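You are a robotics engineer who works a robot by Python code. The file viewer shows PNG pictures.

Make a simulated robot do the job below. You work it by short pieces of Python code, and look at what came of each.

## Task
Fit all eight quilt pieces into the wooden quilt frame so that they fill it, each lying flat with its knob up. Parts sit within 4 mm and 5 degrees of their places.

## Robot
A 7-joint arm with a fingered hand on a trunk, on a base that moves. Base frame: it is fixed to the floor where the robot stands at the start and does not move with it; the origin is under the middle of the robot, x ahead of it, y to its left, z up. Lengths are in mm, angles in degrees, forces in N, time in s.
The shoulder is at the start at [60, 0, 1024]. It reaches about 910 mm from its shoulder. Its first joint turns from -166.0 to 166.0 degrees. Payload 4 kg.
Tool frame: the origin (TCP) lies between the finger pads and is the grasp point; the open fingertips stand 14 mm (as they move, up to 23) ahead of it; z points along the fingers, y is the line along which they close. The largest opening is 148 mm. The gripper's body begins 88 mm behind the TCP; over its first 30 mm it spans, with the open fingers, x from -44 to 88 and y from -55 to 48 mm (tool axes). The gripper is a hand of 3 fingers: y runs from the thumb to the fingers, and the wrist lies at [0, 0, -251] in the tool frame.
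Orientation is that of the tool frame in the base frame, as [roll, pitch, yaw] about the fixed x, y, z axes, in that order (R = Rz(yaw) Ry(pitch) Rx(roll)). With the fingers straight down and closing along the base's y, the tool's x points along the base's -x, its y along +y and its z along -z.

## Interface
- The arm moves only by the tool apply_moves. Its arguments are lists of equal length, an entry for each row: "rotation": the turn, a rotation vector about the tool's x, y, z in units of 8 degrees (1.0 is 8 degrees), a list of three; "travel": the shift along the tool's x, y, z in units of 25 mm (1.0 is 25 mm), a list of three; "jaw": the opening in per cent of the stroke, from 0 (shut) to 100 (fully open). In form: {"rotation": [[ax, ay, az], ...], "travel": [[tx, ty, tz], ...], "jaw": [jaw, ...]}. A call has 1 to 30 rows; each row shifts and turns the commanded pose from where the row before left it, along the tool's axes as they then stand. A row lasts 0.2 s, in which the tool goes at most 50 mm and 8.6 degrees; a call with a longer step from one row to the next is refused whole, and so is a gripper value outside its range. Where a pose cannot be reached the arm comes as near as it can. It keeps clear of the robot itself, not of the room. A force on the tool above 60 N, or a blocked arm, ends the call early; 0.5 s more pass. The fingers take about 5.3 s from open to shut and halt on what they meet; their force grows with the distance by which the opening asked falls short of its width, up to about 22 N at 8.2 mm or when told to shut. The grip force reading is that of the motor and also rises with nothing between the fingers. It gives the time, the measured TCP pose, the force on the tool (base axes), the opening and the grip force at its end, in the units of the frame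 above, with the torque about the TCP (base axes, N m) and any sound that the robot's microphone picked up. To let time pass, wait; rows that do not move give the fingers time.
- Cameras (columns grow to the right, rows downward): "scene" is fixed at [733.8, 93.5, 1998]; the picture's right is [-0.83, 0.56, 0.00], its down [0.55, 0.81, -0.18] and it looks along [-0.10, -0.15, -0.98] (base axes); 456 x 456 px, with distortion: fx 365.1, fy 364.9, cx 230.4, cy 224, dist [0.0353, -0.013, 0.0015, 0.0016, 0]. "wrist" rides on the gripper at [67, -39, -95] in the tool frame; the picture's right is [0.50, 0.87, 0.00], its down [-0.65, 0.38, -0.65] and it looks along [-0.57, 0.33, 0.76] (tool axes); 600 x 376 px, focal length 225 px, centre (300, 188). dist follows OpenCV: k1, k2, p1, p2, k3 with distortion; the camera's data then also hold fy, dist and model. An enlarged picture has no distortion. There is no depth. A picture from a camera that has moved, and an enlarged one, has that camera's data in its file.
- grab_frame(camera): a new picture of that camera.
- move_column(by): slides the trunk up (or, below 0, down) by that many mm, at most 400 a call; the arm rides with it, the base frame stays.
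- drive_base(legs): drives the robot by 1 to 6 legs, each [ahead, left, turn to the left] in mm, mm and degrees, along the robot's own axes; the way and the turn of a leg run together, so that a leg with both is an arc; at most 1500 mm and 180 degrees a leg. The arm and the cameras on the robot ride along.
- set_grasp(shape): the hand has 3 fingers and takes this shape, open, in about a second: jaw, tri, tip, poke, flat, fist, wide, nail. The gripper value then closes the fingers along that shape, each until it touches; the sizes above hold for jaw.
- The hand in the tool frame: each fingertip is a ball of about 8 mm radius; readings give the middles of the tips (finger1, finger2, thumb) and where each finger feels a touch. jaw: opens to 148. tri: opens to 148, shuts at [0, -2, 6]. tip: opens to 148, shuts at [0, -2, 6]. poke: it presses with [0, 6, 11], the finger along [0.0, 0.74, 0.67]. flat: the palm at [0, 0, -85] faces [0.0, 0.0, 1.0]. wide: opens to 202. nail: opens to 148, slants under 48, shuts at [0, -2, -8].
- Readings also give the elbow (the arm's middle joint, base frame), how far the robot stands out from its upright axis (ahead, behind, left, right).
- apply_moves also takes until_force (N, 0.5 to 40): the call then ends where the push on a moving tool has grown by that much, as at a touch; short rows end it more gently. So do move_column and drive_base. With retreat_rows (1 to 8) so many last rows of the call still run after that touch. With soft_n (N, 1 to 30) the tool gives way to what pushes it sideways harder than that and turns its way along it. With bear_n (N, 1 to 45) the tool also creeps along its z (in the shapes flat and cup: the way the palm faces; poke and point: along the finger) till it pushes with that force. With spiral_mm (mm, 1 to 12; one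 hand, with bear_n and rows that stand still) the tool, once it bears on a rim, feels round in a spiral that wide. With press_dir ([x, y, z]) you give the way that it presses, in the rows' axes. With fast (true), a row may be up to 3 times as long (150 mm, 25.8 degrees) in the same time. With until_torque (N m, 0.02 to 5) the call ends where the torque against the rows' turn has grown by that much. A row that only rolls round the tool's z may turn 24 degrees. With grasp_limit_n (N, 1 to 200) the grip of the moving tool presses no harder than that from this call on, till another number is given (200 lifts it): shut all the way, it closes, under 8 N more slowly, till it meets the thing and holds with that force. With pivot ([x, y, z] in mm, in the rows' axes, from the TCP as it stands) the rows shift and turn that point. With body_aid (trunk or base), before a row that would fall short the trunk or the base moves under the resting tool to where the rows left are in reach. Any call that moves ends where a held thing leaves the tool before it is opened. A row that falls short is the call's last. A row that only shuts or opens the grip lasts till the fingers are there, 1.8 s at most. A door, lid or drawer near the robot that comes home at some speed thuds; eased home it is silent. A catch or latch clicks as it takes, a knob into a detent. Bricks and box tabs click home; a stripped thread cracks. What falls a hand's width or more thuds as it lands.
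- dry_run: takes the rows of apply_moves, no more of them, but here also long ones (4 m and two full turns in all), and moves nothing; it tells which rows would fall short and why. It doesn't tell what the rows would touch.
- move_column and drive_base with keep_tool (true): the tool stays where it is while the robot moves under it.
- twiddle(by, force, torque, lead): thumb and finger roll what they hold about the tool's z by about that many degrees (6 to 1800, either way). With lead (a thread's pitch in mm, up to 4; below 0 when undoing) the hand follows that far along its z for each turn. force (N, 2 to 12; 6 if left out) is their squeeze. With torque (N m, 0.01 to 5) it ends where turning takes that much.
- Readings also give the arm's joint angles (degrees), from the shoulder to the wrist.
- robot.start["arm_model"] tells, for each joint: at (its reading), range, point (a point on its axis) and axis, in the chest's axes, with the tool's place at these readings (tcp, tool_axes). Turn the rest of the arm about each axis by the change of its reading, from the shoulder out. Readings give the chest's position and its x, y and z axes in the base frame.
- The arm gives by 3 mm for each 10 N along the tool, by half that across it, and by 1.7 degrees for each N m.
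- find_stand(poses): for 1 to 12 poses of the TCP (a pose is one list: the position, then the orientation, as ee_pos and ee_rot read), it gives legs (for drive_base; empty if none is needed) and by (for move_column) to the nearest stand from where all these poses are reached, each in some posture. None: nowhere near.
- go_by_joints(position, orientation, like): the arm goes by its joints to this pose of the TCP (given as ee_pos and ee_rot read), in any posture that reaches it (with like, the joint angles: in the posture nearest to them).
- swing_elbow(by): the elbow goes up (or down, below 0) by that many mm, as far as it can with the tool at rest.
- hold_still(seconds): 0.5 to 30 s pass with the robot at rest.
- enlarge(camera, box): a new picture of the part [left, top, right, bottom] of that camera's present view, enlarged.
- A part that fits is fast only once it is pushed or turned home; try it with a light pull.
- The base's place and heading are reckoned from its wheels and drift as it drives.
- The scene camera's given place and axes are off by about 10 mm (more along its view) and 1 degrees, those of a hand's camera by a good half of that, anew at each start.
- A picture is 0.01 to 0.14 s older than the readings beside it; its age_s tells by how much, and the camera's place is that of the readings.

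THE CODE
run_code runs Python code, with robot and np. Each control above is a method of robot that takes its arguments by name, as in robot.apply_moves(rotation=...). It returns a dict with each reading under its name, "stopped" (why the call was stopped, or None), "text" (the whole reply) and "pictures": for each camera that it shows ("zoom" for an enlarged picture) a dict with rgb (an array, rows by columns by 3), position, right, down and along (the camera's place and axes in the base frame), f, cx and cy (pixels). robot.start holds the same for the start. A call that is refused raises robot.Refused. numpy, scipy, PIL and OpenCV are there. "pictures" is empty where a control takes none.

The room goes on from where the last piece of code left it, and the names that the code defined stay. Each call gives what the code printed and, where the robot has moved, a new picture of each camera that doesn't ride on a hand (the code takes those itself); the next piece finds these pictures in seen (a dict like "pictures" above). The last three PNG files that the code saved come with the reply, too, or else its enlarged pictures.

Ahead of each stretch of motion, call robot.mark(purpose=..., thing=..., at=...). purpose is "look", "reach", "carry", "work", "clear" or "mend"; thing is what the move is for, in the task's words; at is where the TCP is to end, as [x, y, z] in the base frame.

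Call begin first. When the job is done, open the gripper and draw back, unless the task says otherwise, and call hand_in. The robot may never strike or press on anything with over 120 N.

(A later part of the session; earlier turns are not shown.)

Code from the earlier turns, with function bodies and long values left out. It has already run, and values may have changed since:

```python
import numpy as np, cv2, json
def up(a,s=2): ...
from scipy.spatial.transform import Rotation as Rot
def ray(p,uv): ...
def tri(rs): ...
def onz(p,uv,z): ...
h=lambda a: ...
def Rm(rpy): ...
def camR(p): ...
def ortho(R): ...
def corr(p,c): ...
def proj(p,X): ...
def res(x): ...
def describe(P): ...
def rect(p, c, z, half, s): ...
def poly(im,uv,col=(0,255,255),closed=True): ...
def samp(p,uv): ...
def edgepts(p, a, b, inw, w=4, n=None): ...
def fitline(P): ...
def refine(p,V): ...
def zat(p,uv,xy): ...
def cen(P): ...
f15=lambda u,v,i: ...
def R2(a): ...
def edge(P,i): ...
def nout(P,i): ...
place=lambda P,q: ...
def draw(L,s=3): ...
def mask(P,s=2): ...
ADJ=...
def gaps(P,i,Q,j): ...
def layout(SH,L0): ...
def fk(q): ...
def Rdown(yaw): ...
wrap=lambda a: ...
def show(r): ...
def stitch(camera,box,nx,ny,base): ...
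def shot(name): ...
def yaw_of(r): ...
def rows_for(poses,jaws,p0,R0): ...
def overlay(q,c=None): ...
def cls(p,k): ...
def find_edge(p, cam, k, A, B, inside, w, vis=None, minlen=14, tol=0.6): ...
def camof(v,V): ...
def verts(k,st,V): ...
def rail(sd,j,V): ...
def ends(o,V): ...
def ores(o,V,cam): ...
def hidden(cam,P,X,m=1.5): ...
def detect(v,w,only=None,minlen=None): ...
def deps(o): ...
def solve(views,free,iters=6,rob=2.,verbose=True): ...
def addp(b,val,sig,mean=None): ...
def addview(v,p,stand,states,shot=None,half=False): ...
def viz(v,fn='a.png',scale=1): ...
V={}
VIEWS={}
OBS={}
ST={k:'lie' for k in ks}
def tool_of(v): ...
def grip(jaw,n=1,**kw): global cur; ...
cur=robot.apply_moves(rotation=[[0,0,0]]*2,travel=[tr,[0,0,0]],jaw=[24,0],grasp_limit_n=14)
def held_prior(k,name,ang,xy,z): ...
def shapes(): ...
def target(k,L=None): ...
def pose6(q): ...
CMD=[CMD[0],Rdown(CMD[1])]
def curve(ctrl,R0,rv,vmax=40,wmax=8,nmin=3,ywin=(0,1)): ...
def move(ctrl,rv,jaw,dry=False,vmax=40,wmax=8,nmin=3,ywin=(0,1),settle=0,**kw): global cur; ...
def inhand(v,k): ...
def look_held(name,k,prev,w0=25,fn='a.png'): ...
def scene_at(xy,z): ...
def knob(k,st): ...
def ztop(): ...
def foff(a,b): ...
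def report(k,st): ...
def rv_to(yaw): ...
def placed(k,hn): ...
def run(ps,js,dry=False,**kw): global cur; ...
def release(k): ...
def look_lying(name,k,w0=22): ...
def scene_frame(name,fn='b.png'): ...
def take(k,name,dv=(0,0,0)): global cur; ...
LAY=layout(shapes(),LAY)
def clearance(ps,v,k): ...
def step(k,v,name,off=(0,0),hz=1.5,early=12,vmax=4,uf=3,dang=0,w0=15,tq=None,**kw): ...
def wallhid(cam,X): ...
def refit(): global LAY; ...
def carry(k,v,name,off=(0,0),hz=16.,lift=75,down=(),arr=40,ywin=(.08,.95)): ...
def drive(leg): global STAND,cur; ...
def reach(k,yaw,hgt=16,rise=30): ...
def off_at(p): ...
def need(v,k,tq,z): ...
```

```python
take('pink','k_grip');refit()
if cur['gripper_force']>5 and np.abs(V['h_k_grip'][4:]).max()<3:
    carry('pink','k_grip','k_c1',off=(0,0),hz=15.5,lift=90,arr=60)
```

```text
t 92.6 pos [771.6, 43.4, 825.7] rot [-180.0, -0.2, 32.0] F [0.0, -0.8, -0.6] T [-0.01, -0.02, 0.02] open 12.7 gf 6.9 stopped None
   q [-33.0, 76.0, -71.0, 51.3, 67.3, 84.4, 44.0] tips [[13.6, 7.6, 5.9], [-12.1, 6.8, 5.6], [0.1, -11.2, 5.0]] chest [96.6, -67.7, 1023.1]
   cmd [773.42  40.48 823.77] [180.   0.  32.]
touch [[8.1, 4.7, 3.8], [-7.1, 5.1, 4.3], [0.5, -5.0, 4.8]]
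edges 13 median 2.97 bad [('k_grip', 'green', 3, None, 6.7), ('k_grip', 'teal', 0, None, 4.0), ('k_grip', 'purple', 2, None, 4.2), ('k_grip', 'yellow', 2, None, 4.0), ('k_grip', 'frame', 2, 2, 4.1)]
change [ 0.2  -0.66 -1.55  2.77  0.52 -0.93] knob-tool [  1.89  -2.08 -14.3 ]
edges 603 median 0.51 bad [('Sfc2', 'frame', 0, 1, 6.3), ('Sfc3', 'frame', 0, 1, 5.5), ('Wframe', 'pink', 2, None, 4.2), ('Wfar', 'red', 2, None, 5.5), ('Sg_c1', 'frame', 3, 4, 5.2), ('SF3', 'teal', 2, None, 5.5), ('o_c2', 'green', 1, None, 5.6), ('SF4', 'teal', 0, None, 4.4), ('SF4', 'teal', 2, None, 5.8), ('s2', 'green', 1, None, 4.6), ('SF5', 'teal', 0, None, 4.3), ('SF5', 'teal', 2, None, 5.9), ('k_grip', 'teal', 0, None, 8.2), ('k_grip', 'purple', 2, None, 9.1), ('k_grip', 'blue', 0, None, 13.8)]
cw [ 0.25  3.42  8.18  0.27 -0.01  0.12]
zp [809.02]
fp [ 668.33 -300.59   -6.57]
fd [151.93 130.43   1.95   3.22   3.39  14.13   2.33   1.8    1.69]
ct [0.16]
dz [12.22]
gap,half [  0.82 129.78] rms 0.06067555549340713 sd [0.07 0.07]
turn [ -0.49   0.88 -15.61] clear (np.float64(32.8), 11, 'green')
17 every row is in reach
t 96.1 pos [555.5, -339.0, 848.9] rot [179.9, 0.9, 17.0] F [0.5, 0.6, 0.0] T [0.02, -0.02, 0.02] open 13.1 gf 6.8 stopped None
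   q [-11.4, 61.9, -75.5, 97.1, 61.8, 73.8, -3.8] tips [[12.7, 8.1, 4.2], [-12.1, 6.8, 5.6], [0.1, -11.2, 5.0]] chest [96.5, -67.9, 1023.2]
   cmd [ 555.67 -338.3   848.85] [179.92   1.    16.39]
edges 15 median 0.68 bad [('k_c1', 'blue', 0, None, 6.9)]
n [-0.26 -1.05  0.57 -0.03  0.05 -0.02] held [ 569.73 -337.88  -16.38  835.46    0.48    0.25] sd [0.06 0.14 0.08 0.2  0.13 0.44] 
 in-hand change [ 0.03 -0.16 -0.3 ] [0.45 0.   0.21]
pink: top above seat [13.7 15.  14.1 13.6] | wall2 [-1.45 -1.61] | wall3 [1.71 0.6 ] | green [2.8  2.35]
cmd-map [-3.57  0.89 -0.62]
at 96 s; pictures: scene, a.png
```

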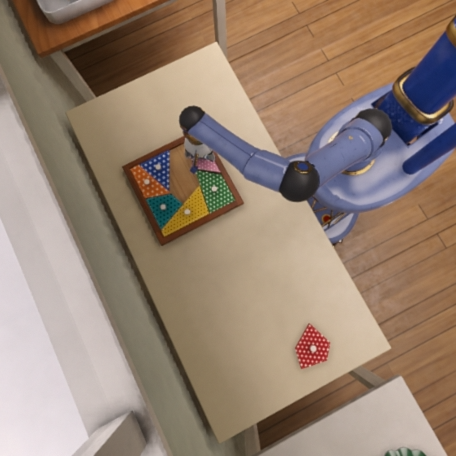

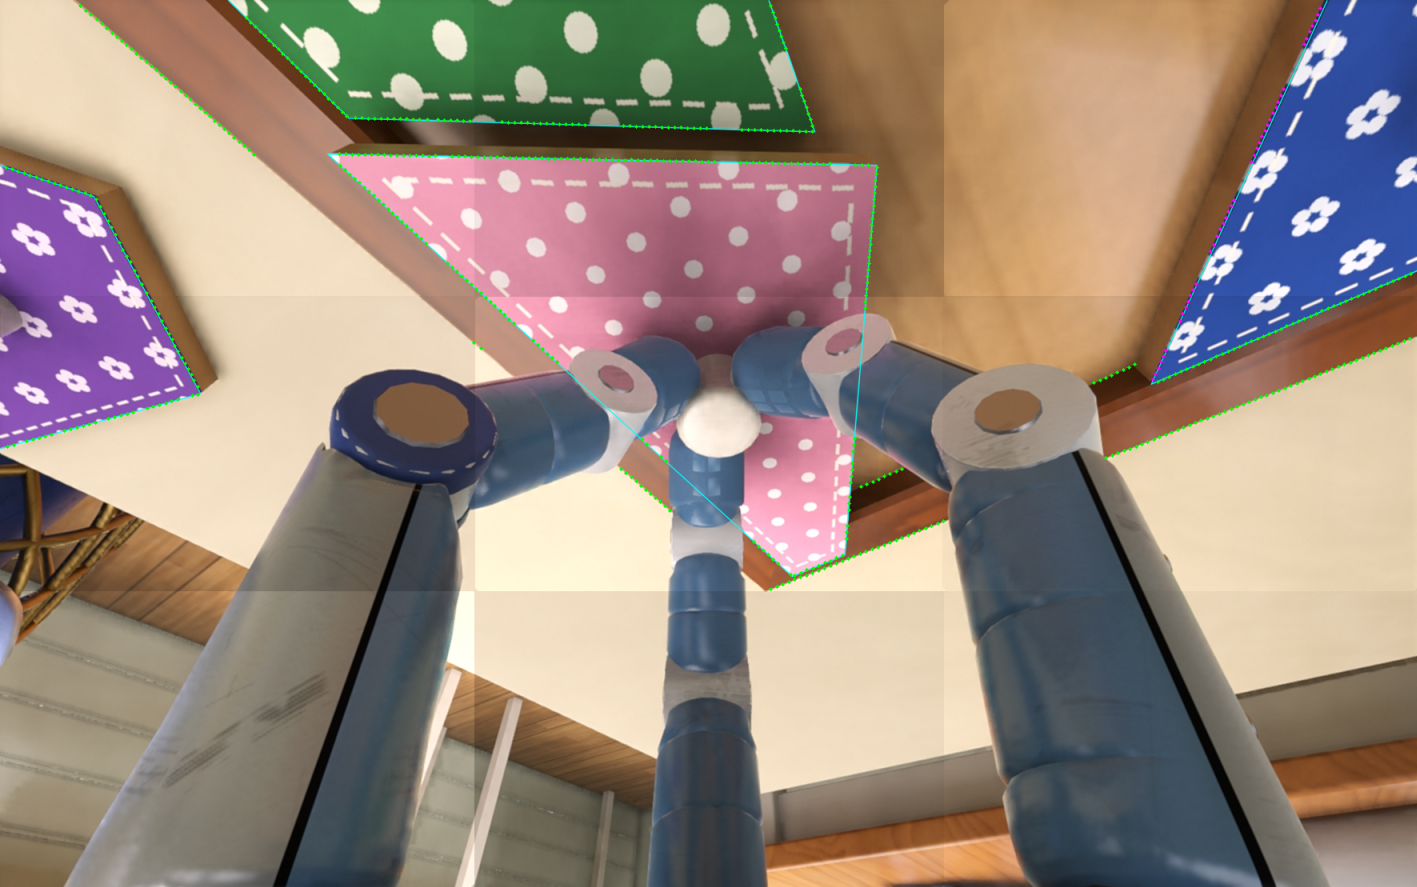

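```python
def refit():
    global LAY
    for v in VIEWS:
        detect(v,2.5)
        if VIEWS[v]['stand']:
            c=camof(v,V)['position'];keep=[]
            for o in OBS[v]:
                A,B=ends(o,V);d=(A+B)/2-c;el=np.degrees(np.arctan2(-d[2],np.hypot(d[0],d[1])))
                if o['k']!='frame' and o['st']!='lie' and el<30:continue
                keep.append(o)
            OBS[v]=keep
        elif v[:2]=='SF':OBS[v]=[o for o in OBS[v] if not(o['k']=='teal' and o['i'] in(0,2))]
    sd=solve(list(VIEWS),None,iters=4)
    for b in['fp','fd','ct','dz']:print(b,V[b])
    LAY=layout(shapes(),LAY)
refit();report('pink','h_k_c1')
step('pink','k_c1','k_c2',off=(-.2,-.2),hz=10,early=4,vmax=2,uf=2.5,w0=10)
```

```text
edges 569 median 0.45 bad [('Sfc2', 'frame', 0, 1, 6.4), ('Sfc3', 'frame', 0, 1, 5.4), ('Wframe', 'pink', 2, None, 4.4), ('Sg_c1', 'frame', 3, 4, 5.1), ('k_c1', 'blue', 0, None, 4.1)]
fp [ 668.26 -300.63   -6.57]
fd [151.92 130.41   1.92   3.23   3.35  14.11   2.34   1.83   1.74]
ct [0.19]
dz [12.22]
gap,half [  0.82 129.73] rms 0.0598893779155505 sd [0.07 0.07]
pink: top above seat [13.7 15.  14.1 13.6] | wall2 [-1.46 -1.61] | wall3 [1.67 0.58] | green [2.92 2.35]
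t 97.5 pos [555.2, -336.3, 845.3] rot [179.5, 0.6, 16.4] F [-0.5, -1.7, -0.9] T [-0.02, 0.0, 0.0] open 12.8 gf 7.3 stopped None
   q [-12.1, 61.9, -75.4, 98.3, 62.5, 72.7, -3.7] tips [[12.7, 8.1, 4.2], [-12.1, 6.8, 5.6], [0.1, -11.2, 5.0]] chest [96.6, -67.9, 1023.1]
   cmd [ 555.21 -336.13  844.64] [179.36   0.88  16.02]
edges 15 median 0.48 bad [('k_c2', 'blue', 0, None, 5.5)]
n [ 0.08  0.18 -0.42  0.14  0.05  0.05] held [ 569.01 -336.03  -17.66  831.35   -0.78   -0.15] sd [0.06 0.14 0.08 0.2  0.14 0.46] 
 in-hand change [-0.14  0.4   0.06] [-0.9  -0.25  0.8 ]
pink: top above seat [11.1  9.  10.2 11.2] | wall2 [0.63 0.93] | wall3 [-1.19  1.34] | green [0.46 1.9 ]
moved [-0.84  2.41 -3.99] [-0.34 -0.39 -0.52] asked [-0.46  2.16 -4.21] [-0.5  -0.26 -0.36] cmd-map [-3.1   0.63 -0.8 ]
at 98 s; pictures: scene, a.png
```

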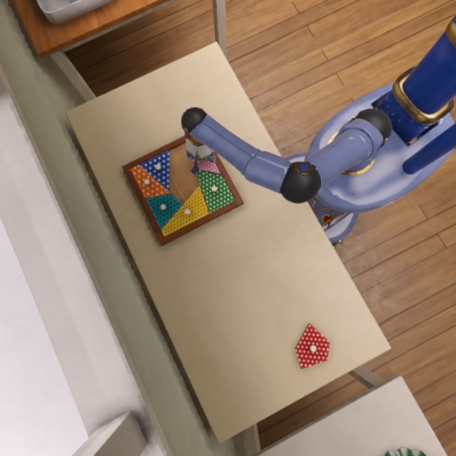

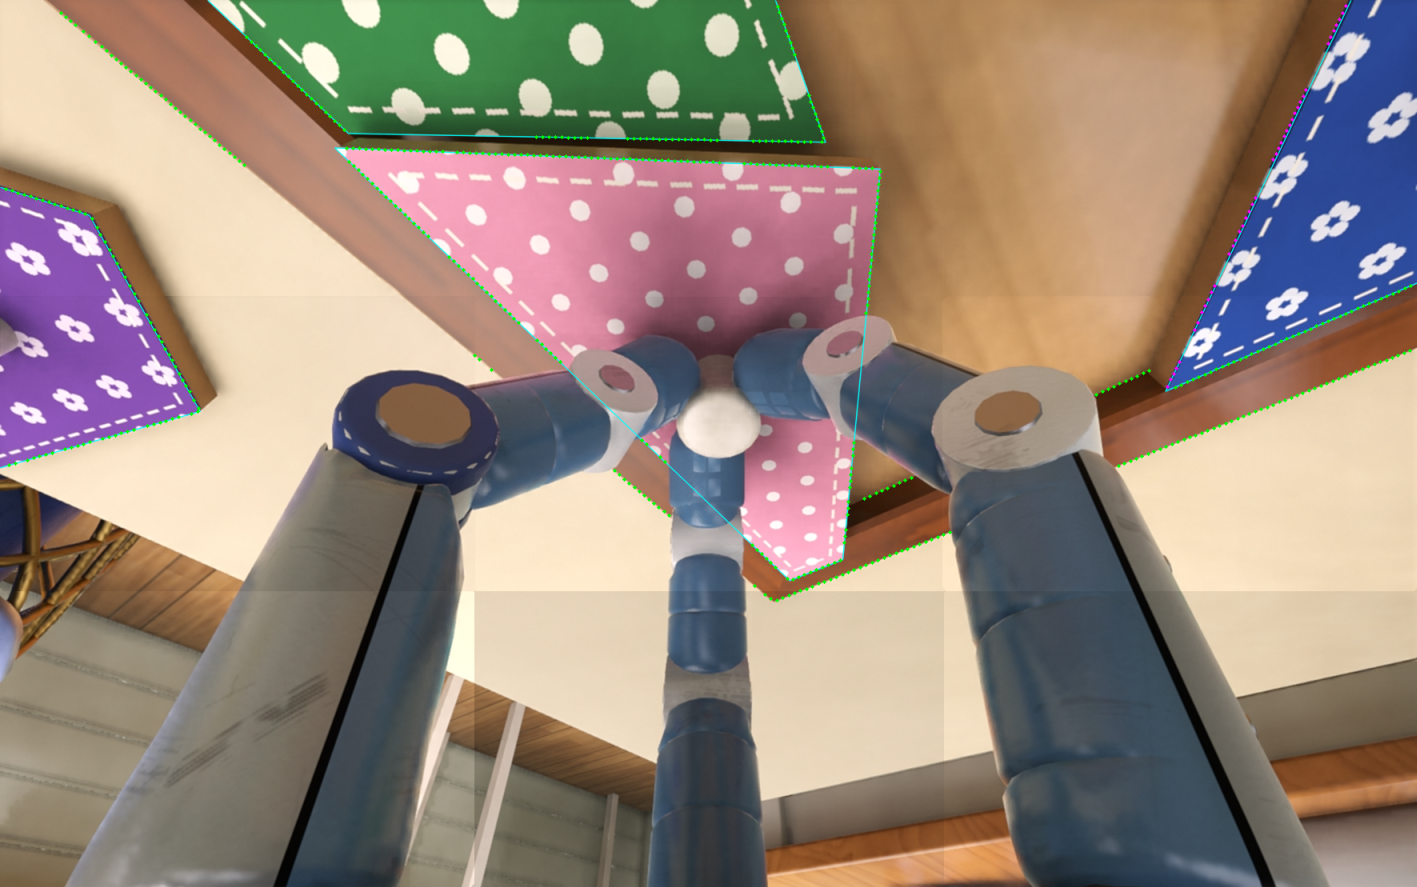

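```python
dp,rv=need('k_c2','pink',target('pink')+foff(-.05,-.15)+[0,0,.1],ztop()+10);print(dp,rv)
rv=np.array([rv[0]*.4,rv[1]*.4,rv[2]]);R1=Rot.from_rotvec(np.radians(rv)).as_matrix()@CMD[1]
b=CMD[0]+[dp[0],dp[1],0]
run([(b+[0,0,z],R1) for z in(.2,.2,-.8,-2.2,-4,-6,-6)],[0]*7,until_force=2.5)
look_held('k_c3','pink','k_c2',14);report('pink','h_k_c3')
```

```text
[ 0.56 -0.2  -0.17] [0.78 0.16 1.04]
t 99.1 pos [556.5, -337.4, 837.7] rot [179.6, 0.6, 17.4] F [1.0, -0.1, 0.3] T [0.0, -0.03, -0.02] open 12.7 gf 7.4 stopped None
   q [-12.0, 62.9, -75.3, 98.5, 63.5, 72.6, -5.2] tips [[12.7, 8.1, 4.2], [-12.1, 6.8, 5.6], [0.1, -11.2, 5.0]] chest [96.8, -67.7, 1022.9]
   cmd [ 555.77 -336.34  838.64] [179.68   0.86  17.06]
edges 15 median 0.58 bad [('k_c3', 'blue', 0, None, 7.5)]
n [ 0.16  0.49  0.35  0.07 -0.02  0.03] held [ 569.19 -335.74  -16.63  824.18   -0.83    0.07] sd [0.06 0.14 0.08 0.21 0.14 0.48] 
 in-hand change [ 0.09 -0.16 -0.03] [-0.01 -0.19 -0.06]
pink: top above seat [4.2 1.9 2.8 4.2] | wall2 [0.65 0.59] | wall3 [0.45 0.12] | green [1.47 1.31]
at 99 s; pictures: scene, a.png
```

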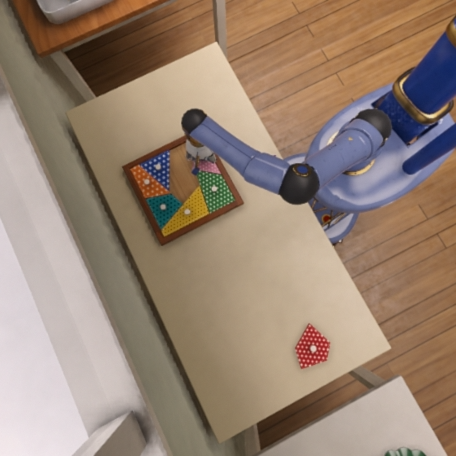

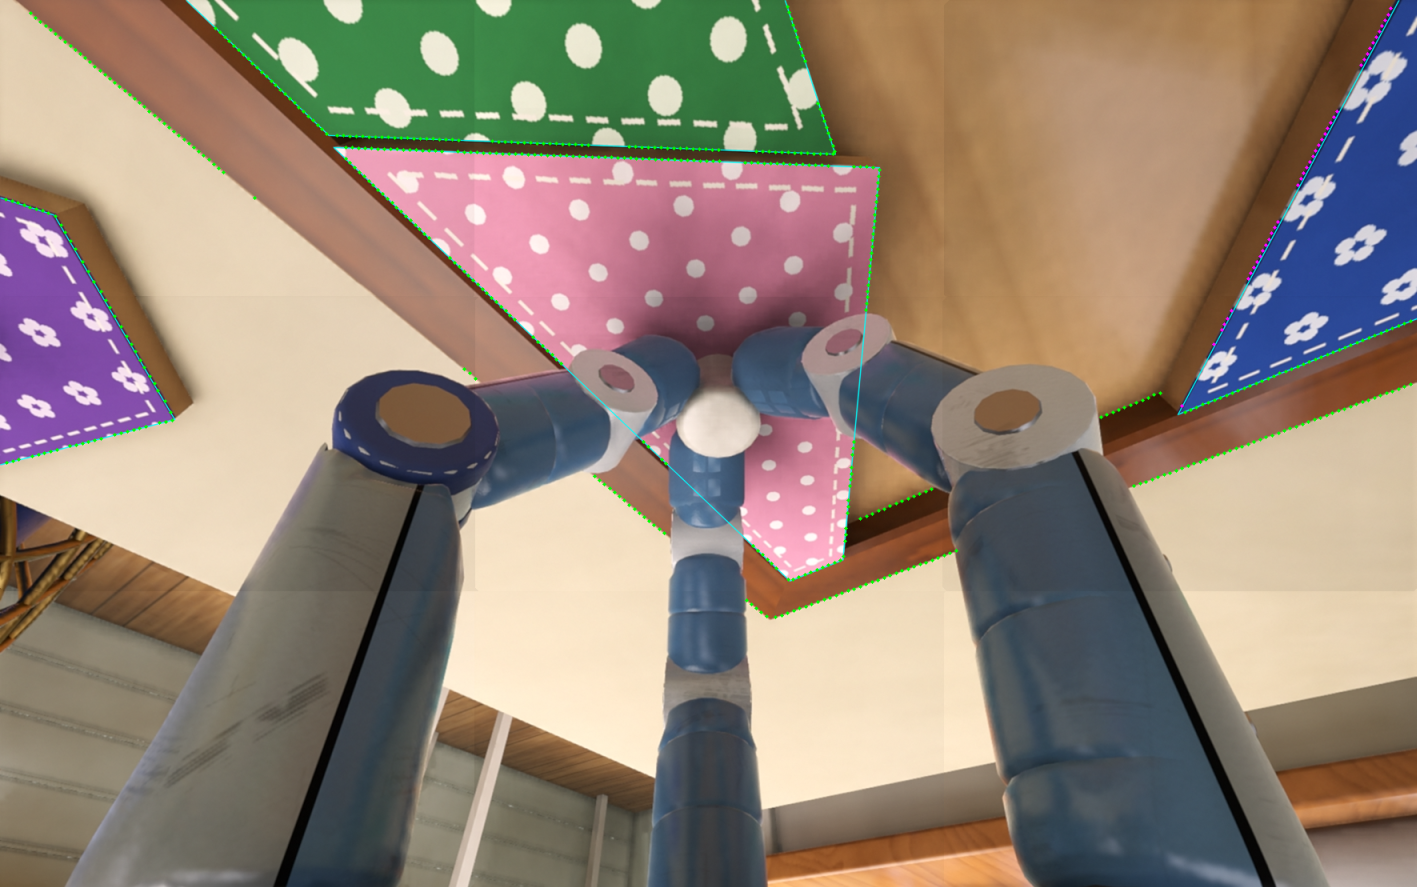

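```python
step('pink','k_c3','k_c4',off=(-1.0,-1.0),hz=0,early=1.5,vmax=2,uf=6,w0=10)
```

```text
t 100.3 pos [554.7, -337.5, 835.6] rot [-179.7, 0.3, 17.3] F [0.0, 0.0, -0.1] T [0.02, 0.04, 0.03] open 12.7 gf 7.4 stopped None
   q [-11.0, 62.9, -74.6, 97.9, 63.6, 73.1, -5.4] tips [[12.7, 8.1, 4.2], [-12.1, 6.8, 5.6], [0.1, -11.2, 5.0]] chest [96.9, -67.6, 1022.9]
   cmd [ 555.03 -337.36  835.6 ] [-179.54    0.54   16.98]
edges 15 median 0.57 bad [('k_c4', 'blue', 0, None, 7.8)]
n [-0.84 -0.86 -0.4   0.06  0.04  0.05] held [ 569.11 -336.24  -16.68  821.74   -0.26    0.14] sd [0.06 0.14 0.08 0.21 0.14 0.49] 
 in-hand change [ 0.03 -0.04  0.  ] [-0.29 -0.16  0.05]
pink: top above seat [1.  0.3 0.4 1. ] | wall2 [0.15 0.11] | wall3 [0.36 0.16] | green [1.81 1.73]
moved [-0.1  -0.77 -2.45] [0.9  0.01 0.  ] asked [-0.74 -1.02 -3.04] [ 0.83 -0.07 -0.09] cmd-map [-3.36  0.24 -0.19]
at 100 s; pictures: scene, a.png
```

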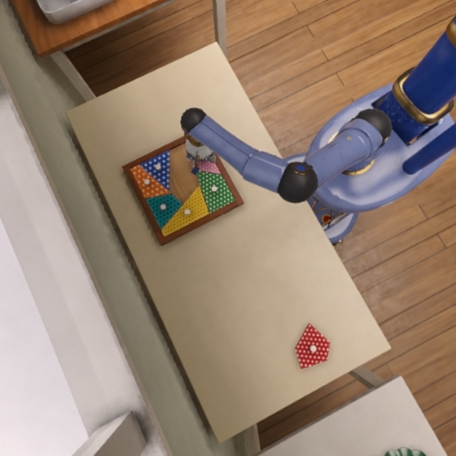

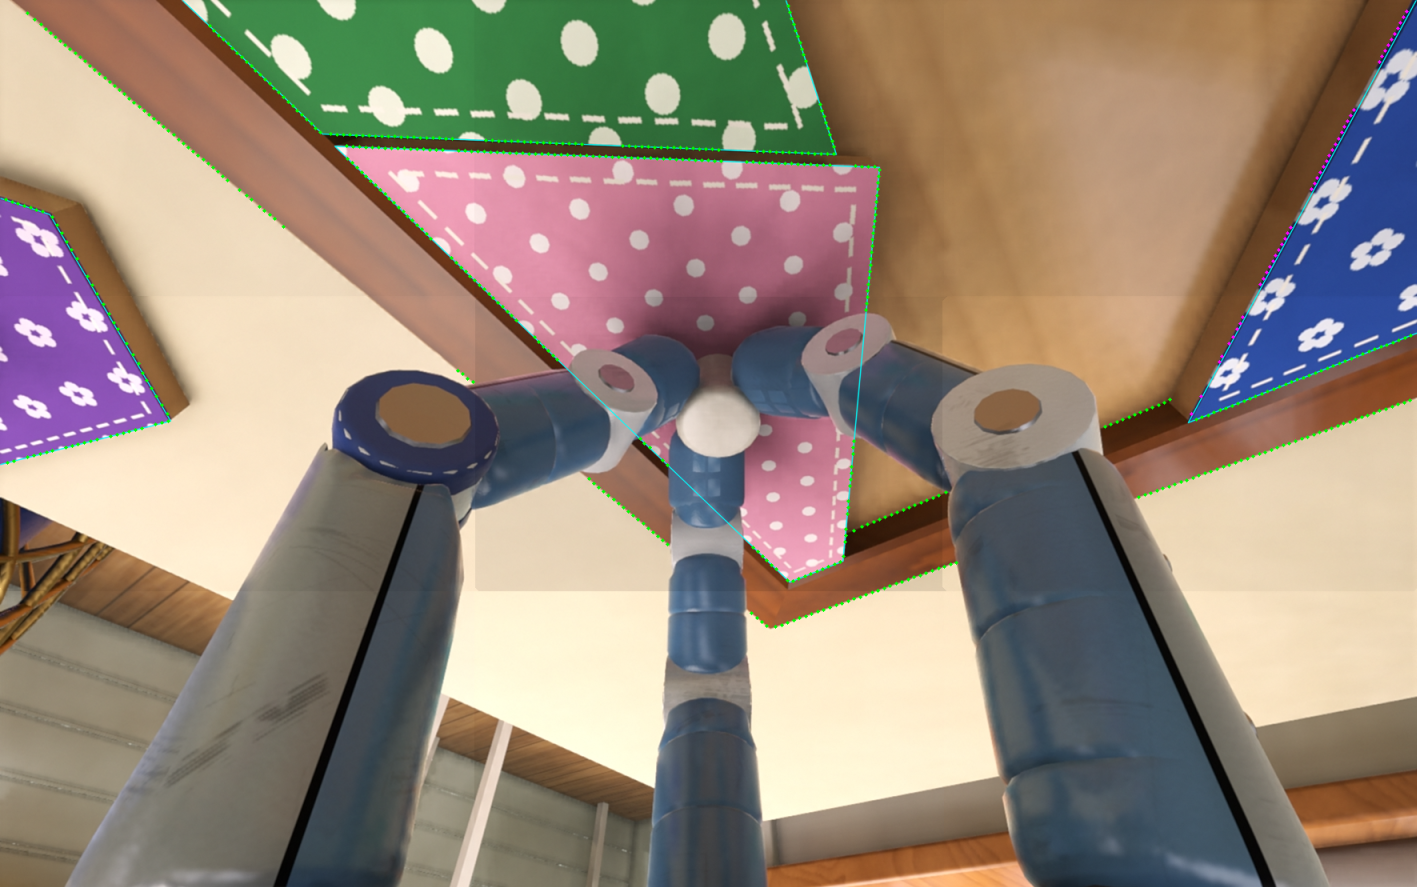

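```python
placed('pink','h_k_c4')
OFF=off_at(knob('purple','lie'))+[0,0,.3]
release('pink')
if not cur['stopped'] and reach('purple',4,15.8):
    scene_frame('SF6');look_lying('u_down','purple')
```

```text
t 102.9 pos [553.6, -337.7, 862.7] rot [-179.7, 0.3, 17.4] F [0.1, 0.3, 0.6] T [-0.01, 0.02, 0.01] open 38.2 gf 0.0 stopped None
   q [-11.7, 60.4, -76.5, 97.1, 60.8, 75.1, -4.3] tips [[23.6, 13.9, 5.8], [-23.2, 13.1, 6.2], [0.0, -27.0, 6.4]] chest [96.7, -67.6, 1022.9]
   cmd [ 555.03 -337.36  863.6 ] [-179.54    0.54   16.98]
12 every row is in reach
t 105.6 pos [417.1, -203.6, 824.7] rot [-179.8, 0.0, 4.5] F [-0.2, 0.4, 0.2] T [-0.03, -0.03, -0.03] open 38.3 gf 0.1 stopped None
   q [-40.5, 55.8, -86.7, 139.2, 68.2, 63.1, -6.0] tips [[23.6, 13.9, 5.8], [-23.2, 13.1, 6.2], [0.0, -27.0, 6.4]] chest [96.8, -67.6, 1023.3]
   cmd [ 418.04 -202.54  824.14] [180.   0.   4.]
edges 30 median 0.74 bad [('SF6', 'teal', 2, None, 10.2)]
green: top above seat [0. 0. 0. 0.] | wall0 [-0.03  0.09] | wall3 [-0.02  0.05] | yellow [2.03 2.08] | pink [1.76 1.88]
orange: top above seat [0. 0. 0. 0.] | wall1 [-0.05 -0.08] | wall2 [-0.11 -0.08] | blue [0.22 0.24] | teal [1.2  1.22]
teal: top above seat [0. 0. 0. 0.] | wall1 [-0.07 -0.08] | orange [1.22 1.2 ] | yellow [1.92 1.65]
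yellow: top above seat [0. 0. 0. 0.] | wall0 [0.02 0.22] | wall1 [-0.12 -0.09] | teal [1.65 1.92] | green [2.08 2.03]
pink: top above seat [0. 0. 0. 0.] | wall2 [-0.1  -0.11] | wall3 [0.03 0.05] | green [1.88 1.76]
blue: top above seat [0. 0. 0.] | wall2 [-0.02  0.21] | orange [0.24 0.22]
edges 5 median 0.57 bad []
n [ 0.45  0.56 -0.22  0.03 -0.01  0.02] knob-tool [  1.27   0.18 -15.22] cmd-map [-1.09  1.73 -0.02]
at 106 s; pictures: scene, b.png, a.png
```

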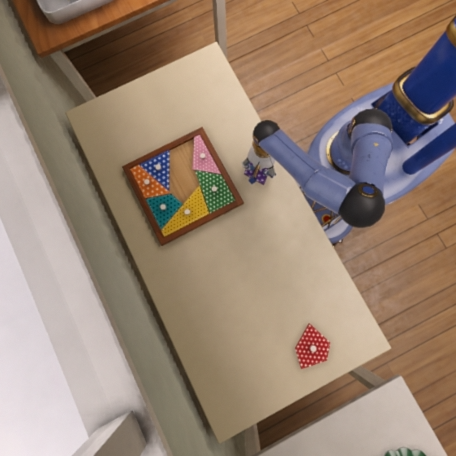

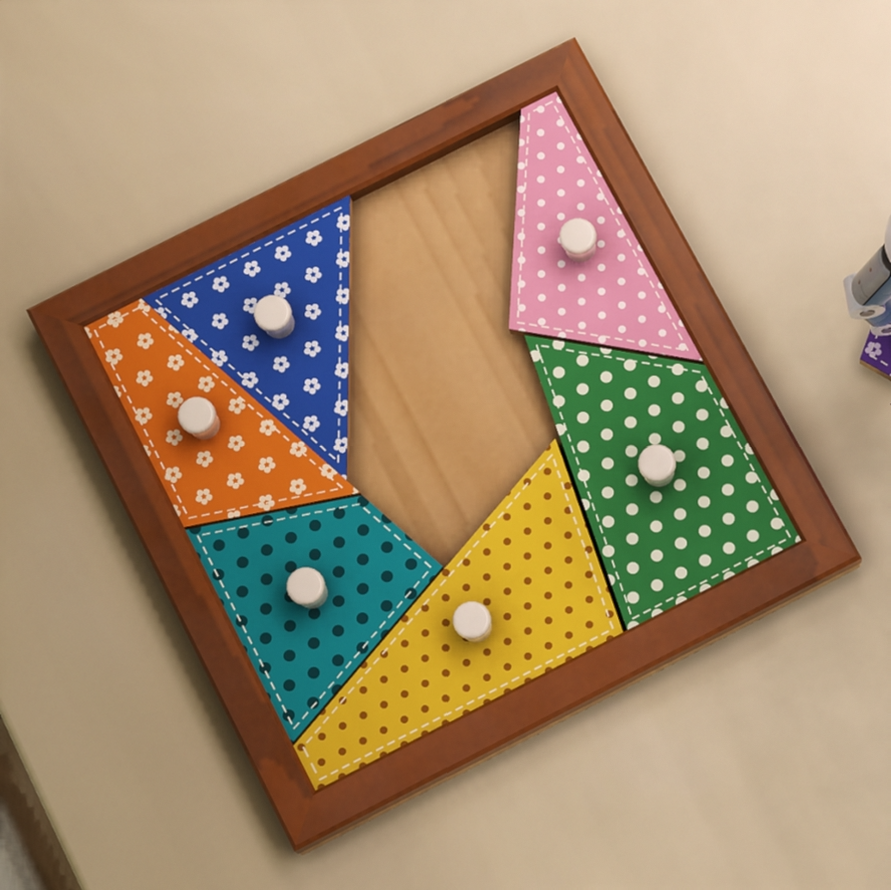

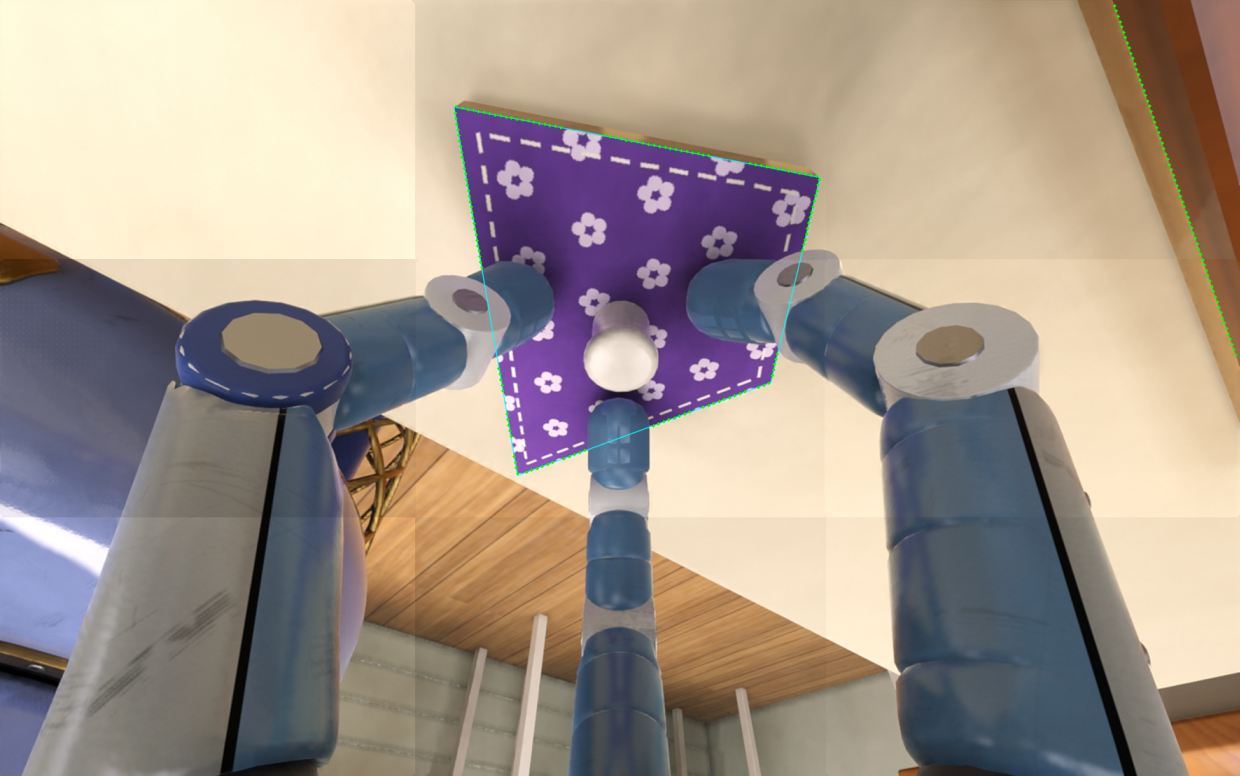

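```python
take('purple','u_grip');refit()
if cur['gripper_force']>5 and np.abs(V['h_u_grip'][4:]).max()<3:
    carry('purple','u_grip','u_c1',off=(2.65,3.1),hz=14.5,lift=85,arr=55)
```

```text
t 107.4 pos [417.3, -203.4, 824.9] rot [-179.8, 0.0, 4.5] F [1.3, -0.2, 0.8] T [-0.01, -0.04, 0.0] open 9.8 gf 5.4 stopped None
   q [-40.5, 55.8, -86.8, 139.1, 68.2, 63.1, -6.0] tips [[12.3, 8.3, 5.2], [-10.4, 5.7, 5.0], [-0.1, -14.5, 5.3]] chest [96.8, -67.6, 1023.2]
   cmd [ 418.04 -202.54  824.14] [180.   0.   4.]
touch [[8.0, 4.1, 7.5], [-4.9, 2.8, 5.1], [0.7, -9.2, 5.9]]
edges 5 median 0.43 bad []
change [-0.22 -0.35  0.02  0.37 -0.04  0.03] knob-tool [  1.16   0.37 -15.44]
edges 650 median 0.44 bad [('Sfc2', 'frame', 0, 1, 6.6), ('Sfc3', 'frame', 0, 1, 5.6), ('Wframe', 'pink', 2, None, 4.5), ('Sg_c1', 'frame', 3, 4, 5.1), ('g_c3', 'frame', 2, 1, 4.3), ('y_grip', 'pink', 2, None, 4.0), ('k_c3', 'blue', 0, None, 4.2), ('k_c4', 'blue', 0, None, 4.2), ('SF6', 'green', 2, None, 4.5)]
fp [ 668.3  -300.63   -6.57]
fd [151.94 130.4    1.86   3.23   3.32  14.04   2.45   1.74   1.8 ]
ct [0.21]
dz [12.21]
gap,half [  0.8  129.74] rms 0.06718147367973955 sd [0.08 0.08]
turn [ 0.1   0.01 20.62] clear (np.float64(20.9), 8, 'pink')
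13 every row is in reach
t 110.1 pos [609.1, -384.5, 849.7] rot [-179.7, -0.2, 24.8] F [0.3, 0.3, -0.7] T [0.03, 0.03, 0.02] open 10.1 gf 6.7 stopped None
   q [0.0, 65.8, -70.8, 77.8, 61.8, 78.3, -4.6] tips [[12.2, 6.1, 5.7], [-10.6, 4.3, 4.4], [-0.1, -14.5, 5.3]] chest [96.4, -68.6, 1024.6]
   cmd [ 610.57 -383.52  850.45] [-179.9    -0.01   24.62]
edges 14 median 1.06 bad []
n [-1.14 -0.9  -0.12 -0.01  0.08 -0.04] held [ 613.84 -383.41   18.75  834.62   -2.17    2.23] sd [0.06 0.05 0.06 0.09 0.19 0.14] 
 in-hand change [-0.54 -0.01 -0.32] [-1.04 -2.76  1.53]
purple: top above seat [14.1 17.1 11.  11.1] | wall2 [2.06 5.24] | pink [-0.96  2.61] | blue [0.46 2.3 ]
cmd-map [-2.09  0.78  0.82]
at 110 s; pictures: scene, a.png
```

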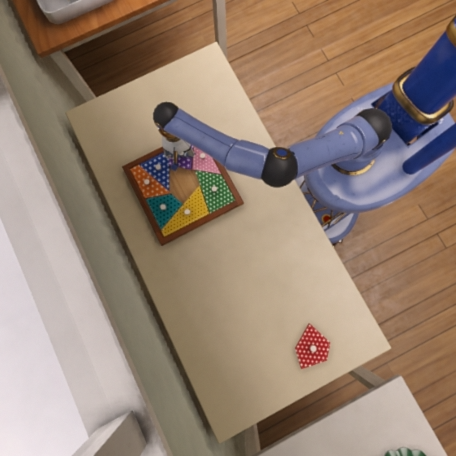

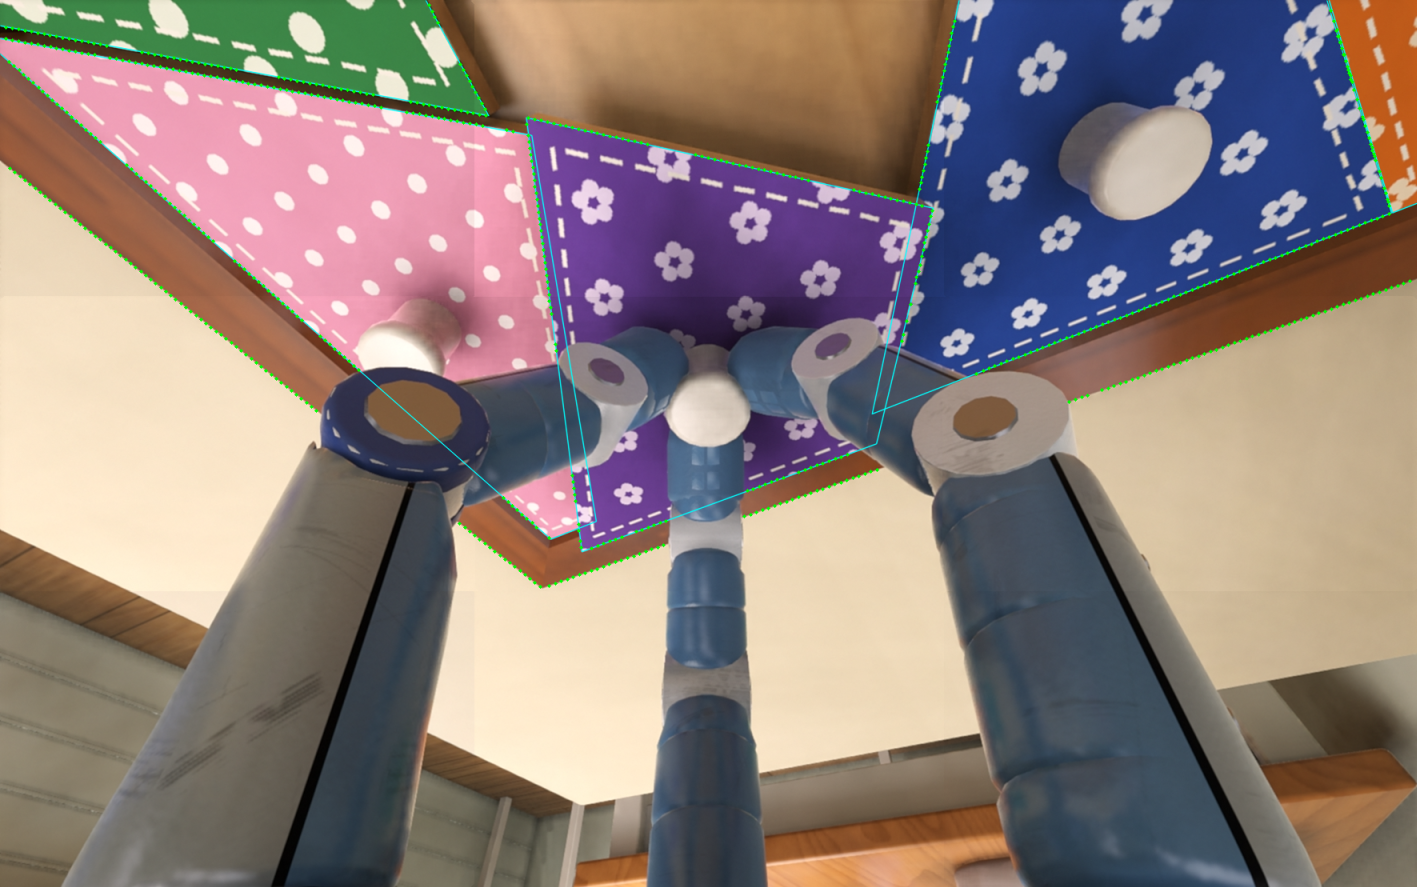

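```python
def all_gaps(k,q):
    P=place(shapes()[k],q);g=[]
    for a_,i,b_,j in ADJ+[(b,j,a,i) for a,i,b,j in ADJ]:
        if a_==k and ST[b_]!='lie':g+=gaps(P,i,verts(b_,ST[b_],V)[:,:2],j)
    return np.array(g)
print(all_gaps('purple',target('purple')+foff(1.7,1.6)))
step('purple','u_c1','u_c2',off=(1.7,1.6),hz=10.5,early=3,vmax=2,uf=2.5,w0=12)
```

```text
[1.64 1.6  1.18 1.12]
t 111.3 pos [609.8, -386.8, 846.7] rot [-178.9, -3.3, 26.5] F [-0.6, 0.2, -0.2] T [0.0, 0.0, 0.0] open 9.8 gf 6.9 stopped None
   q [1.7, 64.6, -68.9, 78.8, 63.4, 78.0, -8.4] tips [[12.2, 6.1, 5.7], [-9.3, 7.0, 5.3], [-0.1, -14.5, 5.3]] chest [96.5, -68.5, 1024.6]
   cmd [ 610.05 -384.89  847.46] [-178.85   -2.94   26.49]
edges 16 median 0.75 bad []
n [-1.07 -0.45 -0.61 -0.09  0.03 -0.07] held [ 614.48 -383.1    21.1   832.05    0.45   -0.85] sd [0.05 0.05 0.05 0.08 0.17 0.14] 
 in-hand change [ 0.07 -0.2   0.14] [ 0.08  0.57 -0.51]
purple: top above seat [10.9  9.6 11.3 11.7] | wall2 [3.6  2.94] | pink [2.02 1.11] | blue [1.53 1.02]
moved [ 0.03 -0.57 -2.55] [ 2.33 -2.55  1.86] asked [-0.51 -1.37 -3.  ] [ 2.21 -2.19  1.9 ] cmd-map [-2.63 -0.02  0.37]
at 111 s; pictures: scene, a.png
```

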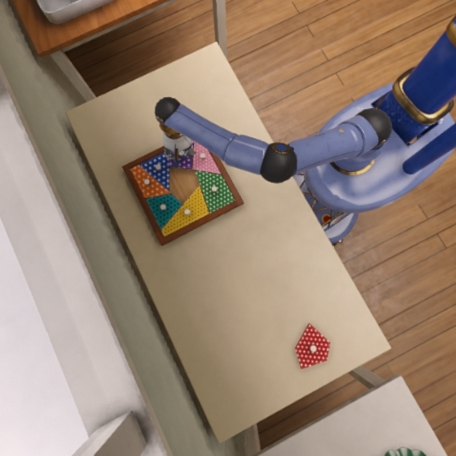

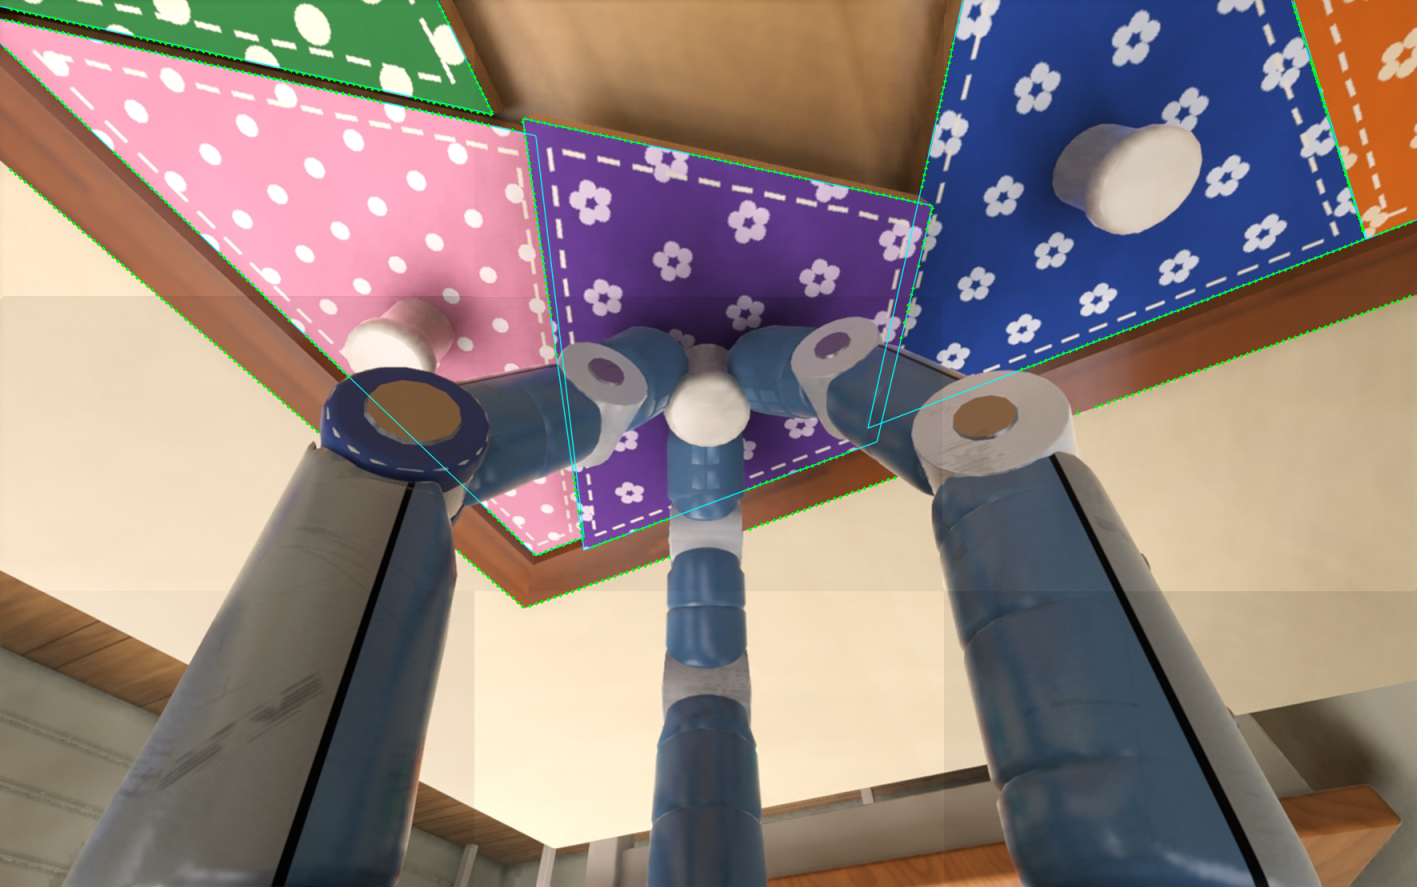

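```python
dp,rv=need('u_c2','purple',target('purple')+foff(-1.0,-1.3),ztop());print(dp,rv)
Rs=lambda s:Rot.from_rotvec(np.radians(rv*s)).as_matrix()@CMD[1]
ps=[(CMD[0]+[dp[0]*a,dp[1]*a,dp[2]*b],Rs(c)) for a,b,c in[(0,.1,.3),(0,.25,.6),(0,.45,.8),(.15,.65,.8),(.5,.8,.8),(.85,.88,.8),(1,1,.8),(1,1,.8),(1,1,.8)]]
run(ps,[0]*len(ps),until_force=3.5)
look_held('u_c3','purple','u_c2',14);report('purple','h_u_c3')
```

```text
[ -3.44  -3.47 -10.79] [-0.44  0.86 -0.45]
t 113.3 pos [607.9, -388.3, 836.7] rot [-178.8, -2.3, 26.6] F [0.9, 0.8, 0.0] T [-0.01, 0.03, 0.01] open 9.9 gf 6.6 stopped None
   q [1.9, 65.7, -68.4, 78.5, 63.1, 77.2, -8.3] tips [[12.2, 6.1, 5.7], [-11.4, 5.0, 5.4], [-0.1, -14.5, 5.3]] chest [96.5, -68.4, 1024.6]
   cmd [ 606.61 -388.36  836.67] [-178.87   -2.17   26.13]
edges 16 median 0.83 bad []
n [-0.29 -0.26 -0.34 -0.01  0.06 -0.06] held [ 611.6  -386.2    20.52  822.03   -0.15    0.61] sd [0.05 0.05 0.06 0.09 0.18 0.15] 
 in-hand change [ 0.01 -0.14 -0.31] [ 0.11 -0.44  0.57]
purple: top above seat [0.7 1.6 0.6 0.2] | wall2 [-0.11  0.16] | pink [0.88 1.1 ] | blue [1.89 1.95]
at 113 s; pictures: scene, a.png
```

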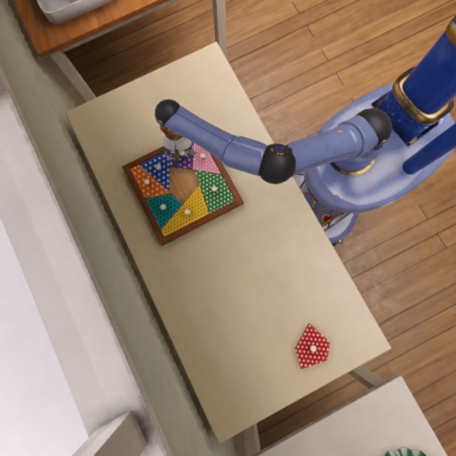

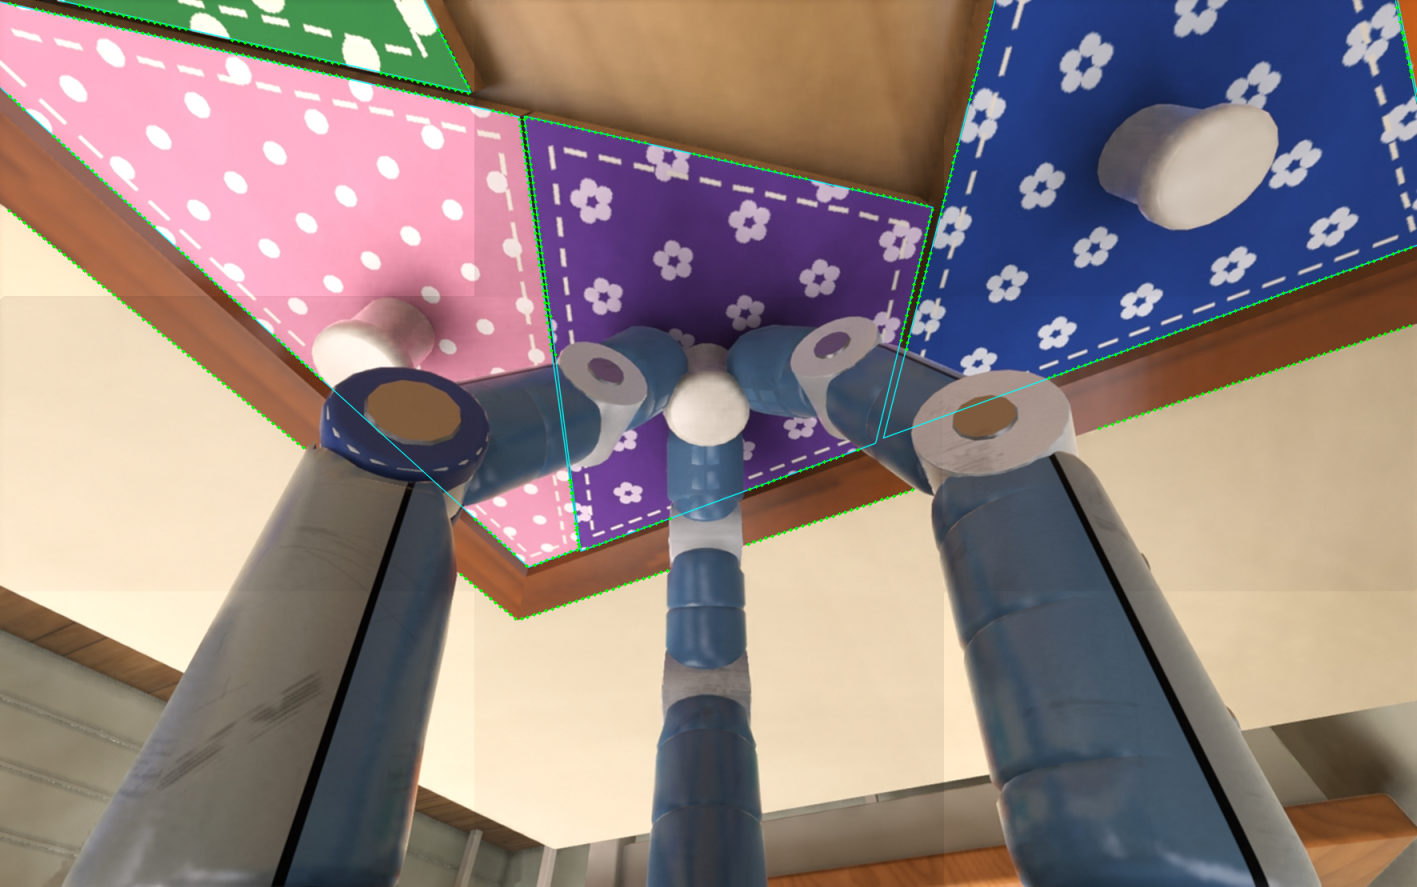

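```python
placed('purple','h_u_c3')
OFF=off_at(knob('red','lie'))
release('purple')
if not cur['stopped'] and reach('red',28,15.6):
    scene_frame('SF7');look_lying('r_down','red')
```

```text
t 116.0 pos [607.0, -388.7, 865.1] rot [-178.9, -2.3, 26.7] F [-0.7, -0.5, 0.1] T [-0.03, -0.02, -0.03] open 40.0 gf 0.0 stopped None
   q [1.6, 63.8, -70.7, 77.4, 61.8, 80.3, -7.6] tips [[22.6, 14.3, 6.3], [-24.2, 14.2, 5.8], [0.1, -27.7, 6.2]] chest [96.0, -68.6, 1023.2]
   cmd [ 606.61 -388.36  864.67] [-178.87   -2.17   26.13]
25 every row is in reach
t 121.3 pos [622.8, 360.0, 825.7] rot [-179.9, 0.0, 28.5] F [-0.5, -0.3, -0.3] T [-0.04, -0.01, 0.02] open 40.2 gf 0.0 stopped None
   q [-63.4, 76.8, -70.7, 47.1, 67.2, 85.3, 81.9] tips [[22.6, 14.3, 6.3], [-24.2, 14.2, 5.8], [0.1, -27.7, 6.2]] chest [96.3, -68.0, 1023.4]
   cmd [626.21 359.97 823.71] [180.   0.  28.]
edges 31 median 0.66 bad [('SF7', 'green', 2, None, 4.1), ('SF7', 'teal', 2, None, 10.7), ('SF7', 'purple', 1, None, 6.4)]
green: top above seat [0. 0. 0. 0.] | wall0 [-0.18 -0.08] | wall3 [-0.06  0.01] | yellow [2.06 2.03] | pink [1.85 1.94]
orange: top above seat [0. 0. 0. 0.] | wall1 [-0.05 -0.07] | wall2 [-0.08 -0.06] | blue [0.18 0.19] | teal [1.2 1.2]
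teal: top above seat [0. 0. 0. 0.] | wall1 [-0.06 -0.07] | orange [1.2 1.2] | yellow [2.02 1.67]
purple: top above seat [0. 0. 0. 0.] | wall2 [-0.02 -0.11] | pink [0.94 0.72] | blue [2.19 1.98]
yellow: top above seat [0. 0. 0. 0.] | wall0 [-0.09  0.21] | wall1 [-0.15 -0.1 ] | teal [1.67 2.02] | green [2.03 2.06]
pink: top above seat [0. 0. 0. 0.] | wall2 [-0.16 -0.17] | wall3 [0.02 0.05] | green [1.94 1.85] | purple [0.72 0.94]
blue: top above seat [0. 0. 0.] | wall2 [-0.07  0.17] | purple [1.98 2.19] | orange [0.19 0.18]
edges 6 median 1.13 bad []
n [-0.2   0.01 -0.08 -0.01 -0.06 -0.02] knob-tool [  0.57   0.66 -16.41] cmd-map [ 4.26  0.04 -1.71]
at 121 s; pictures: scene, b.png, a.png
```

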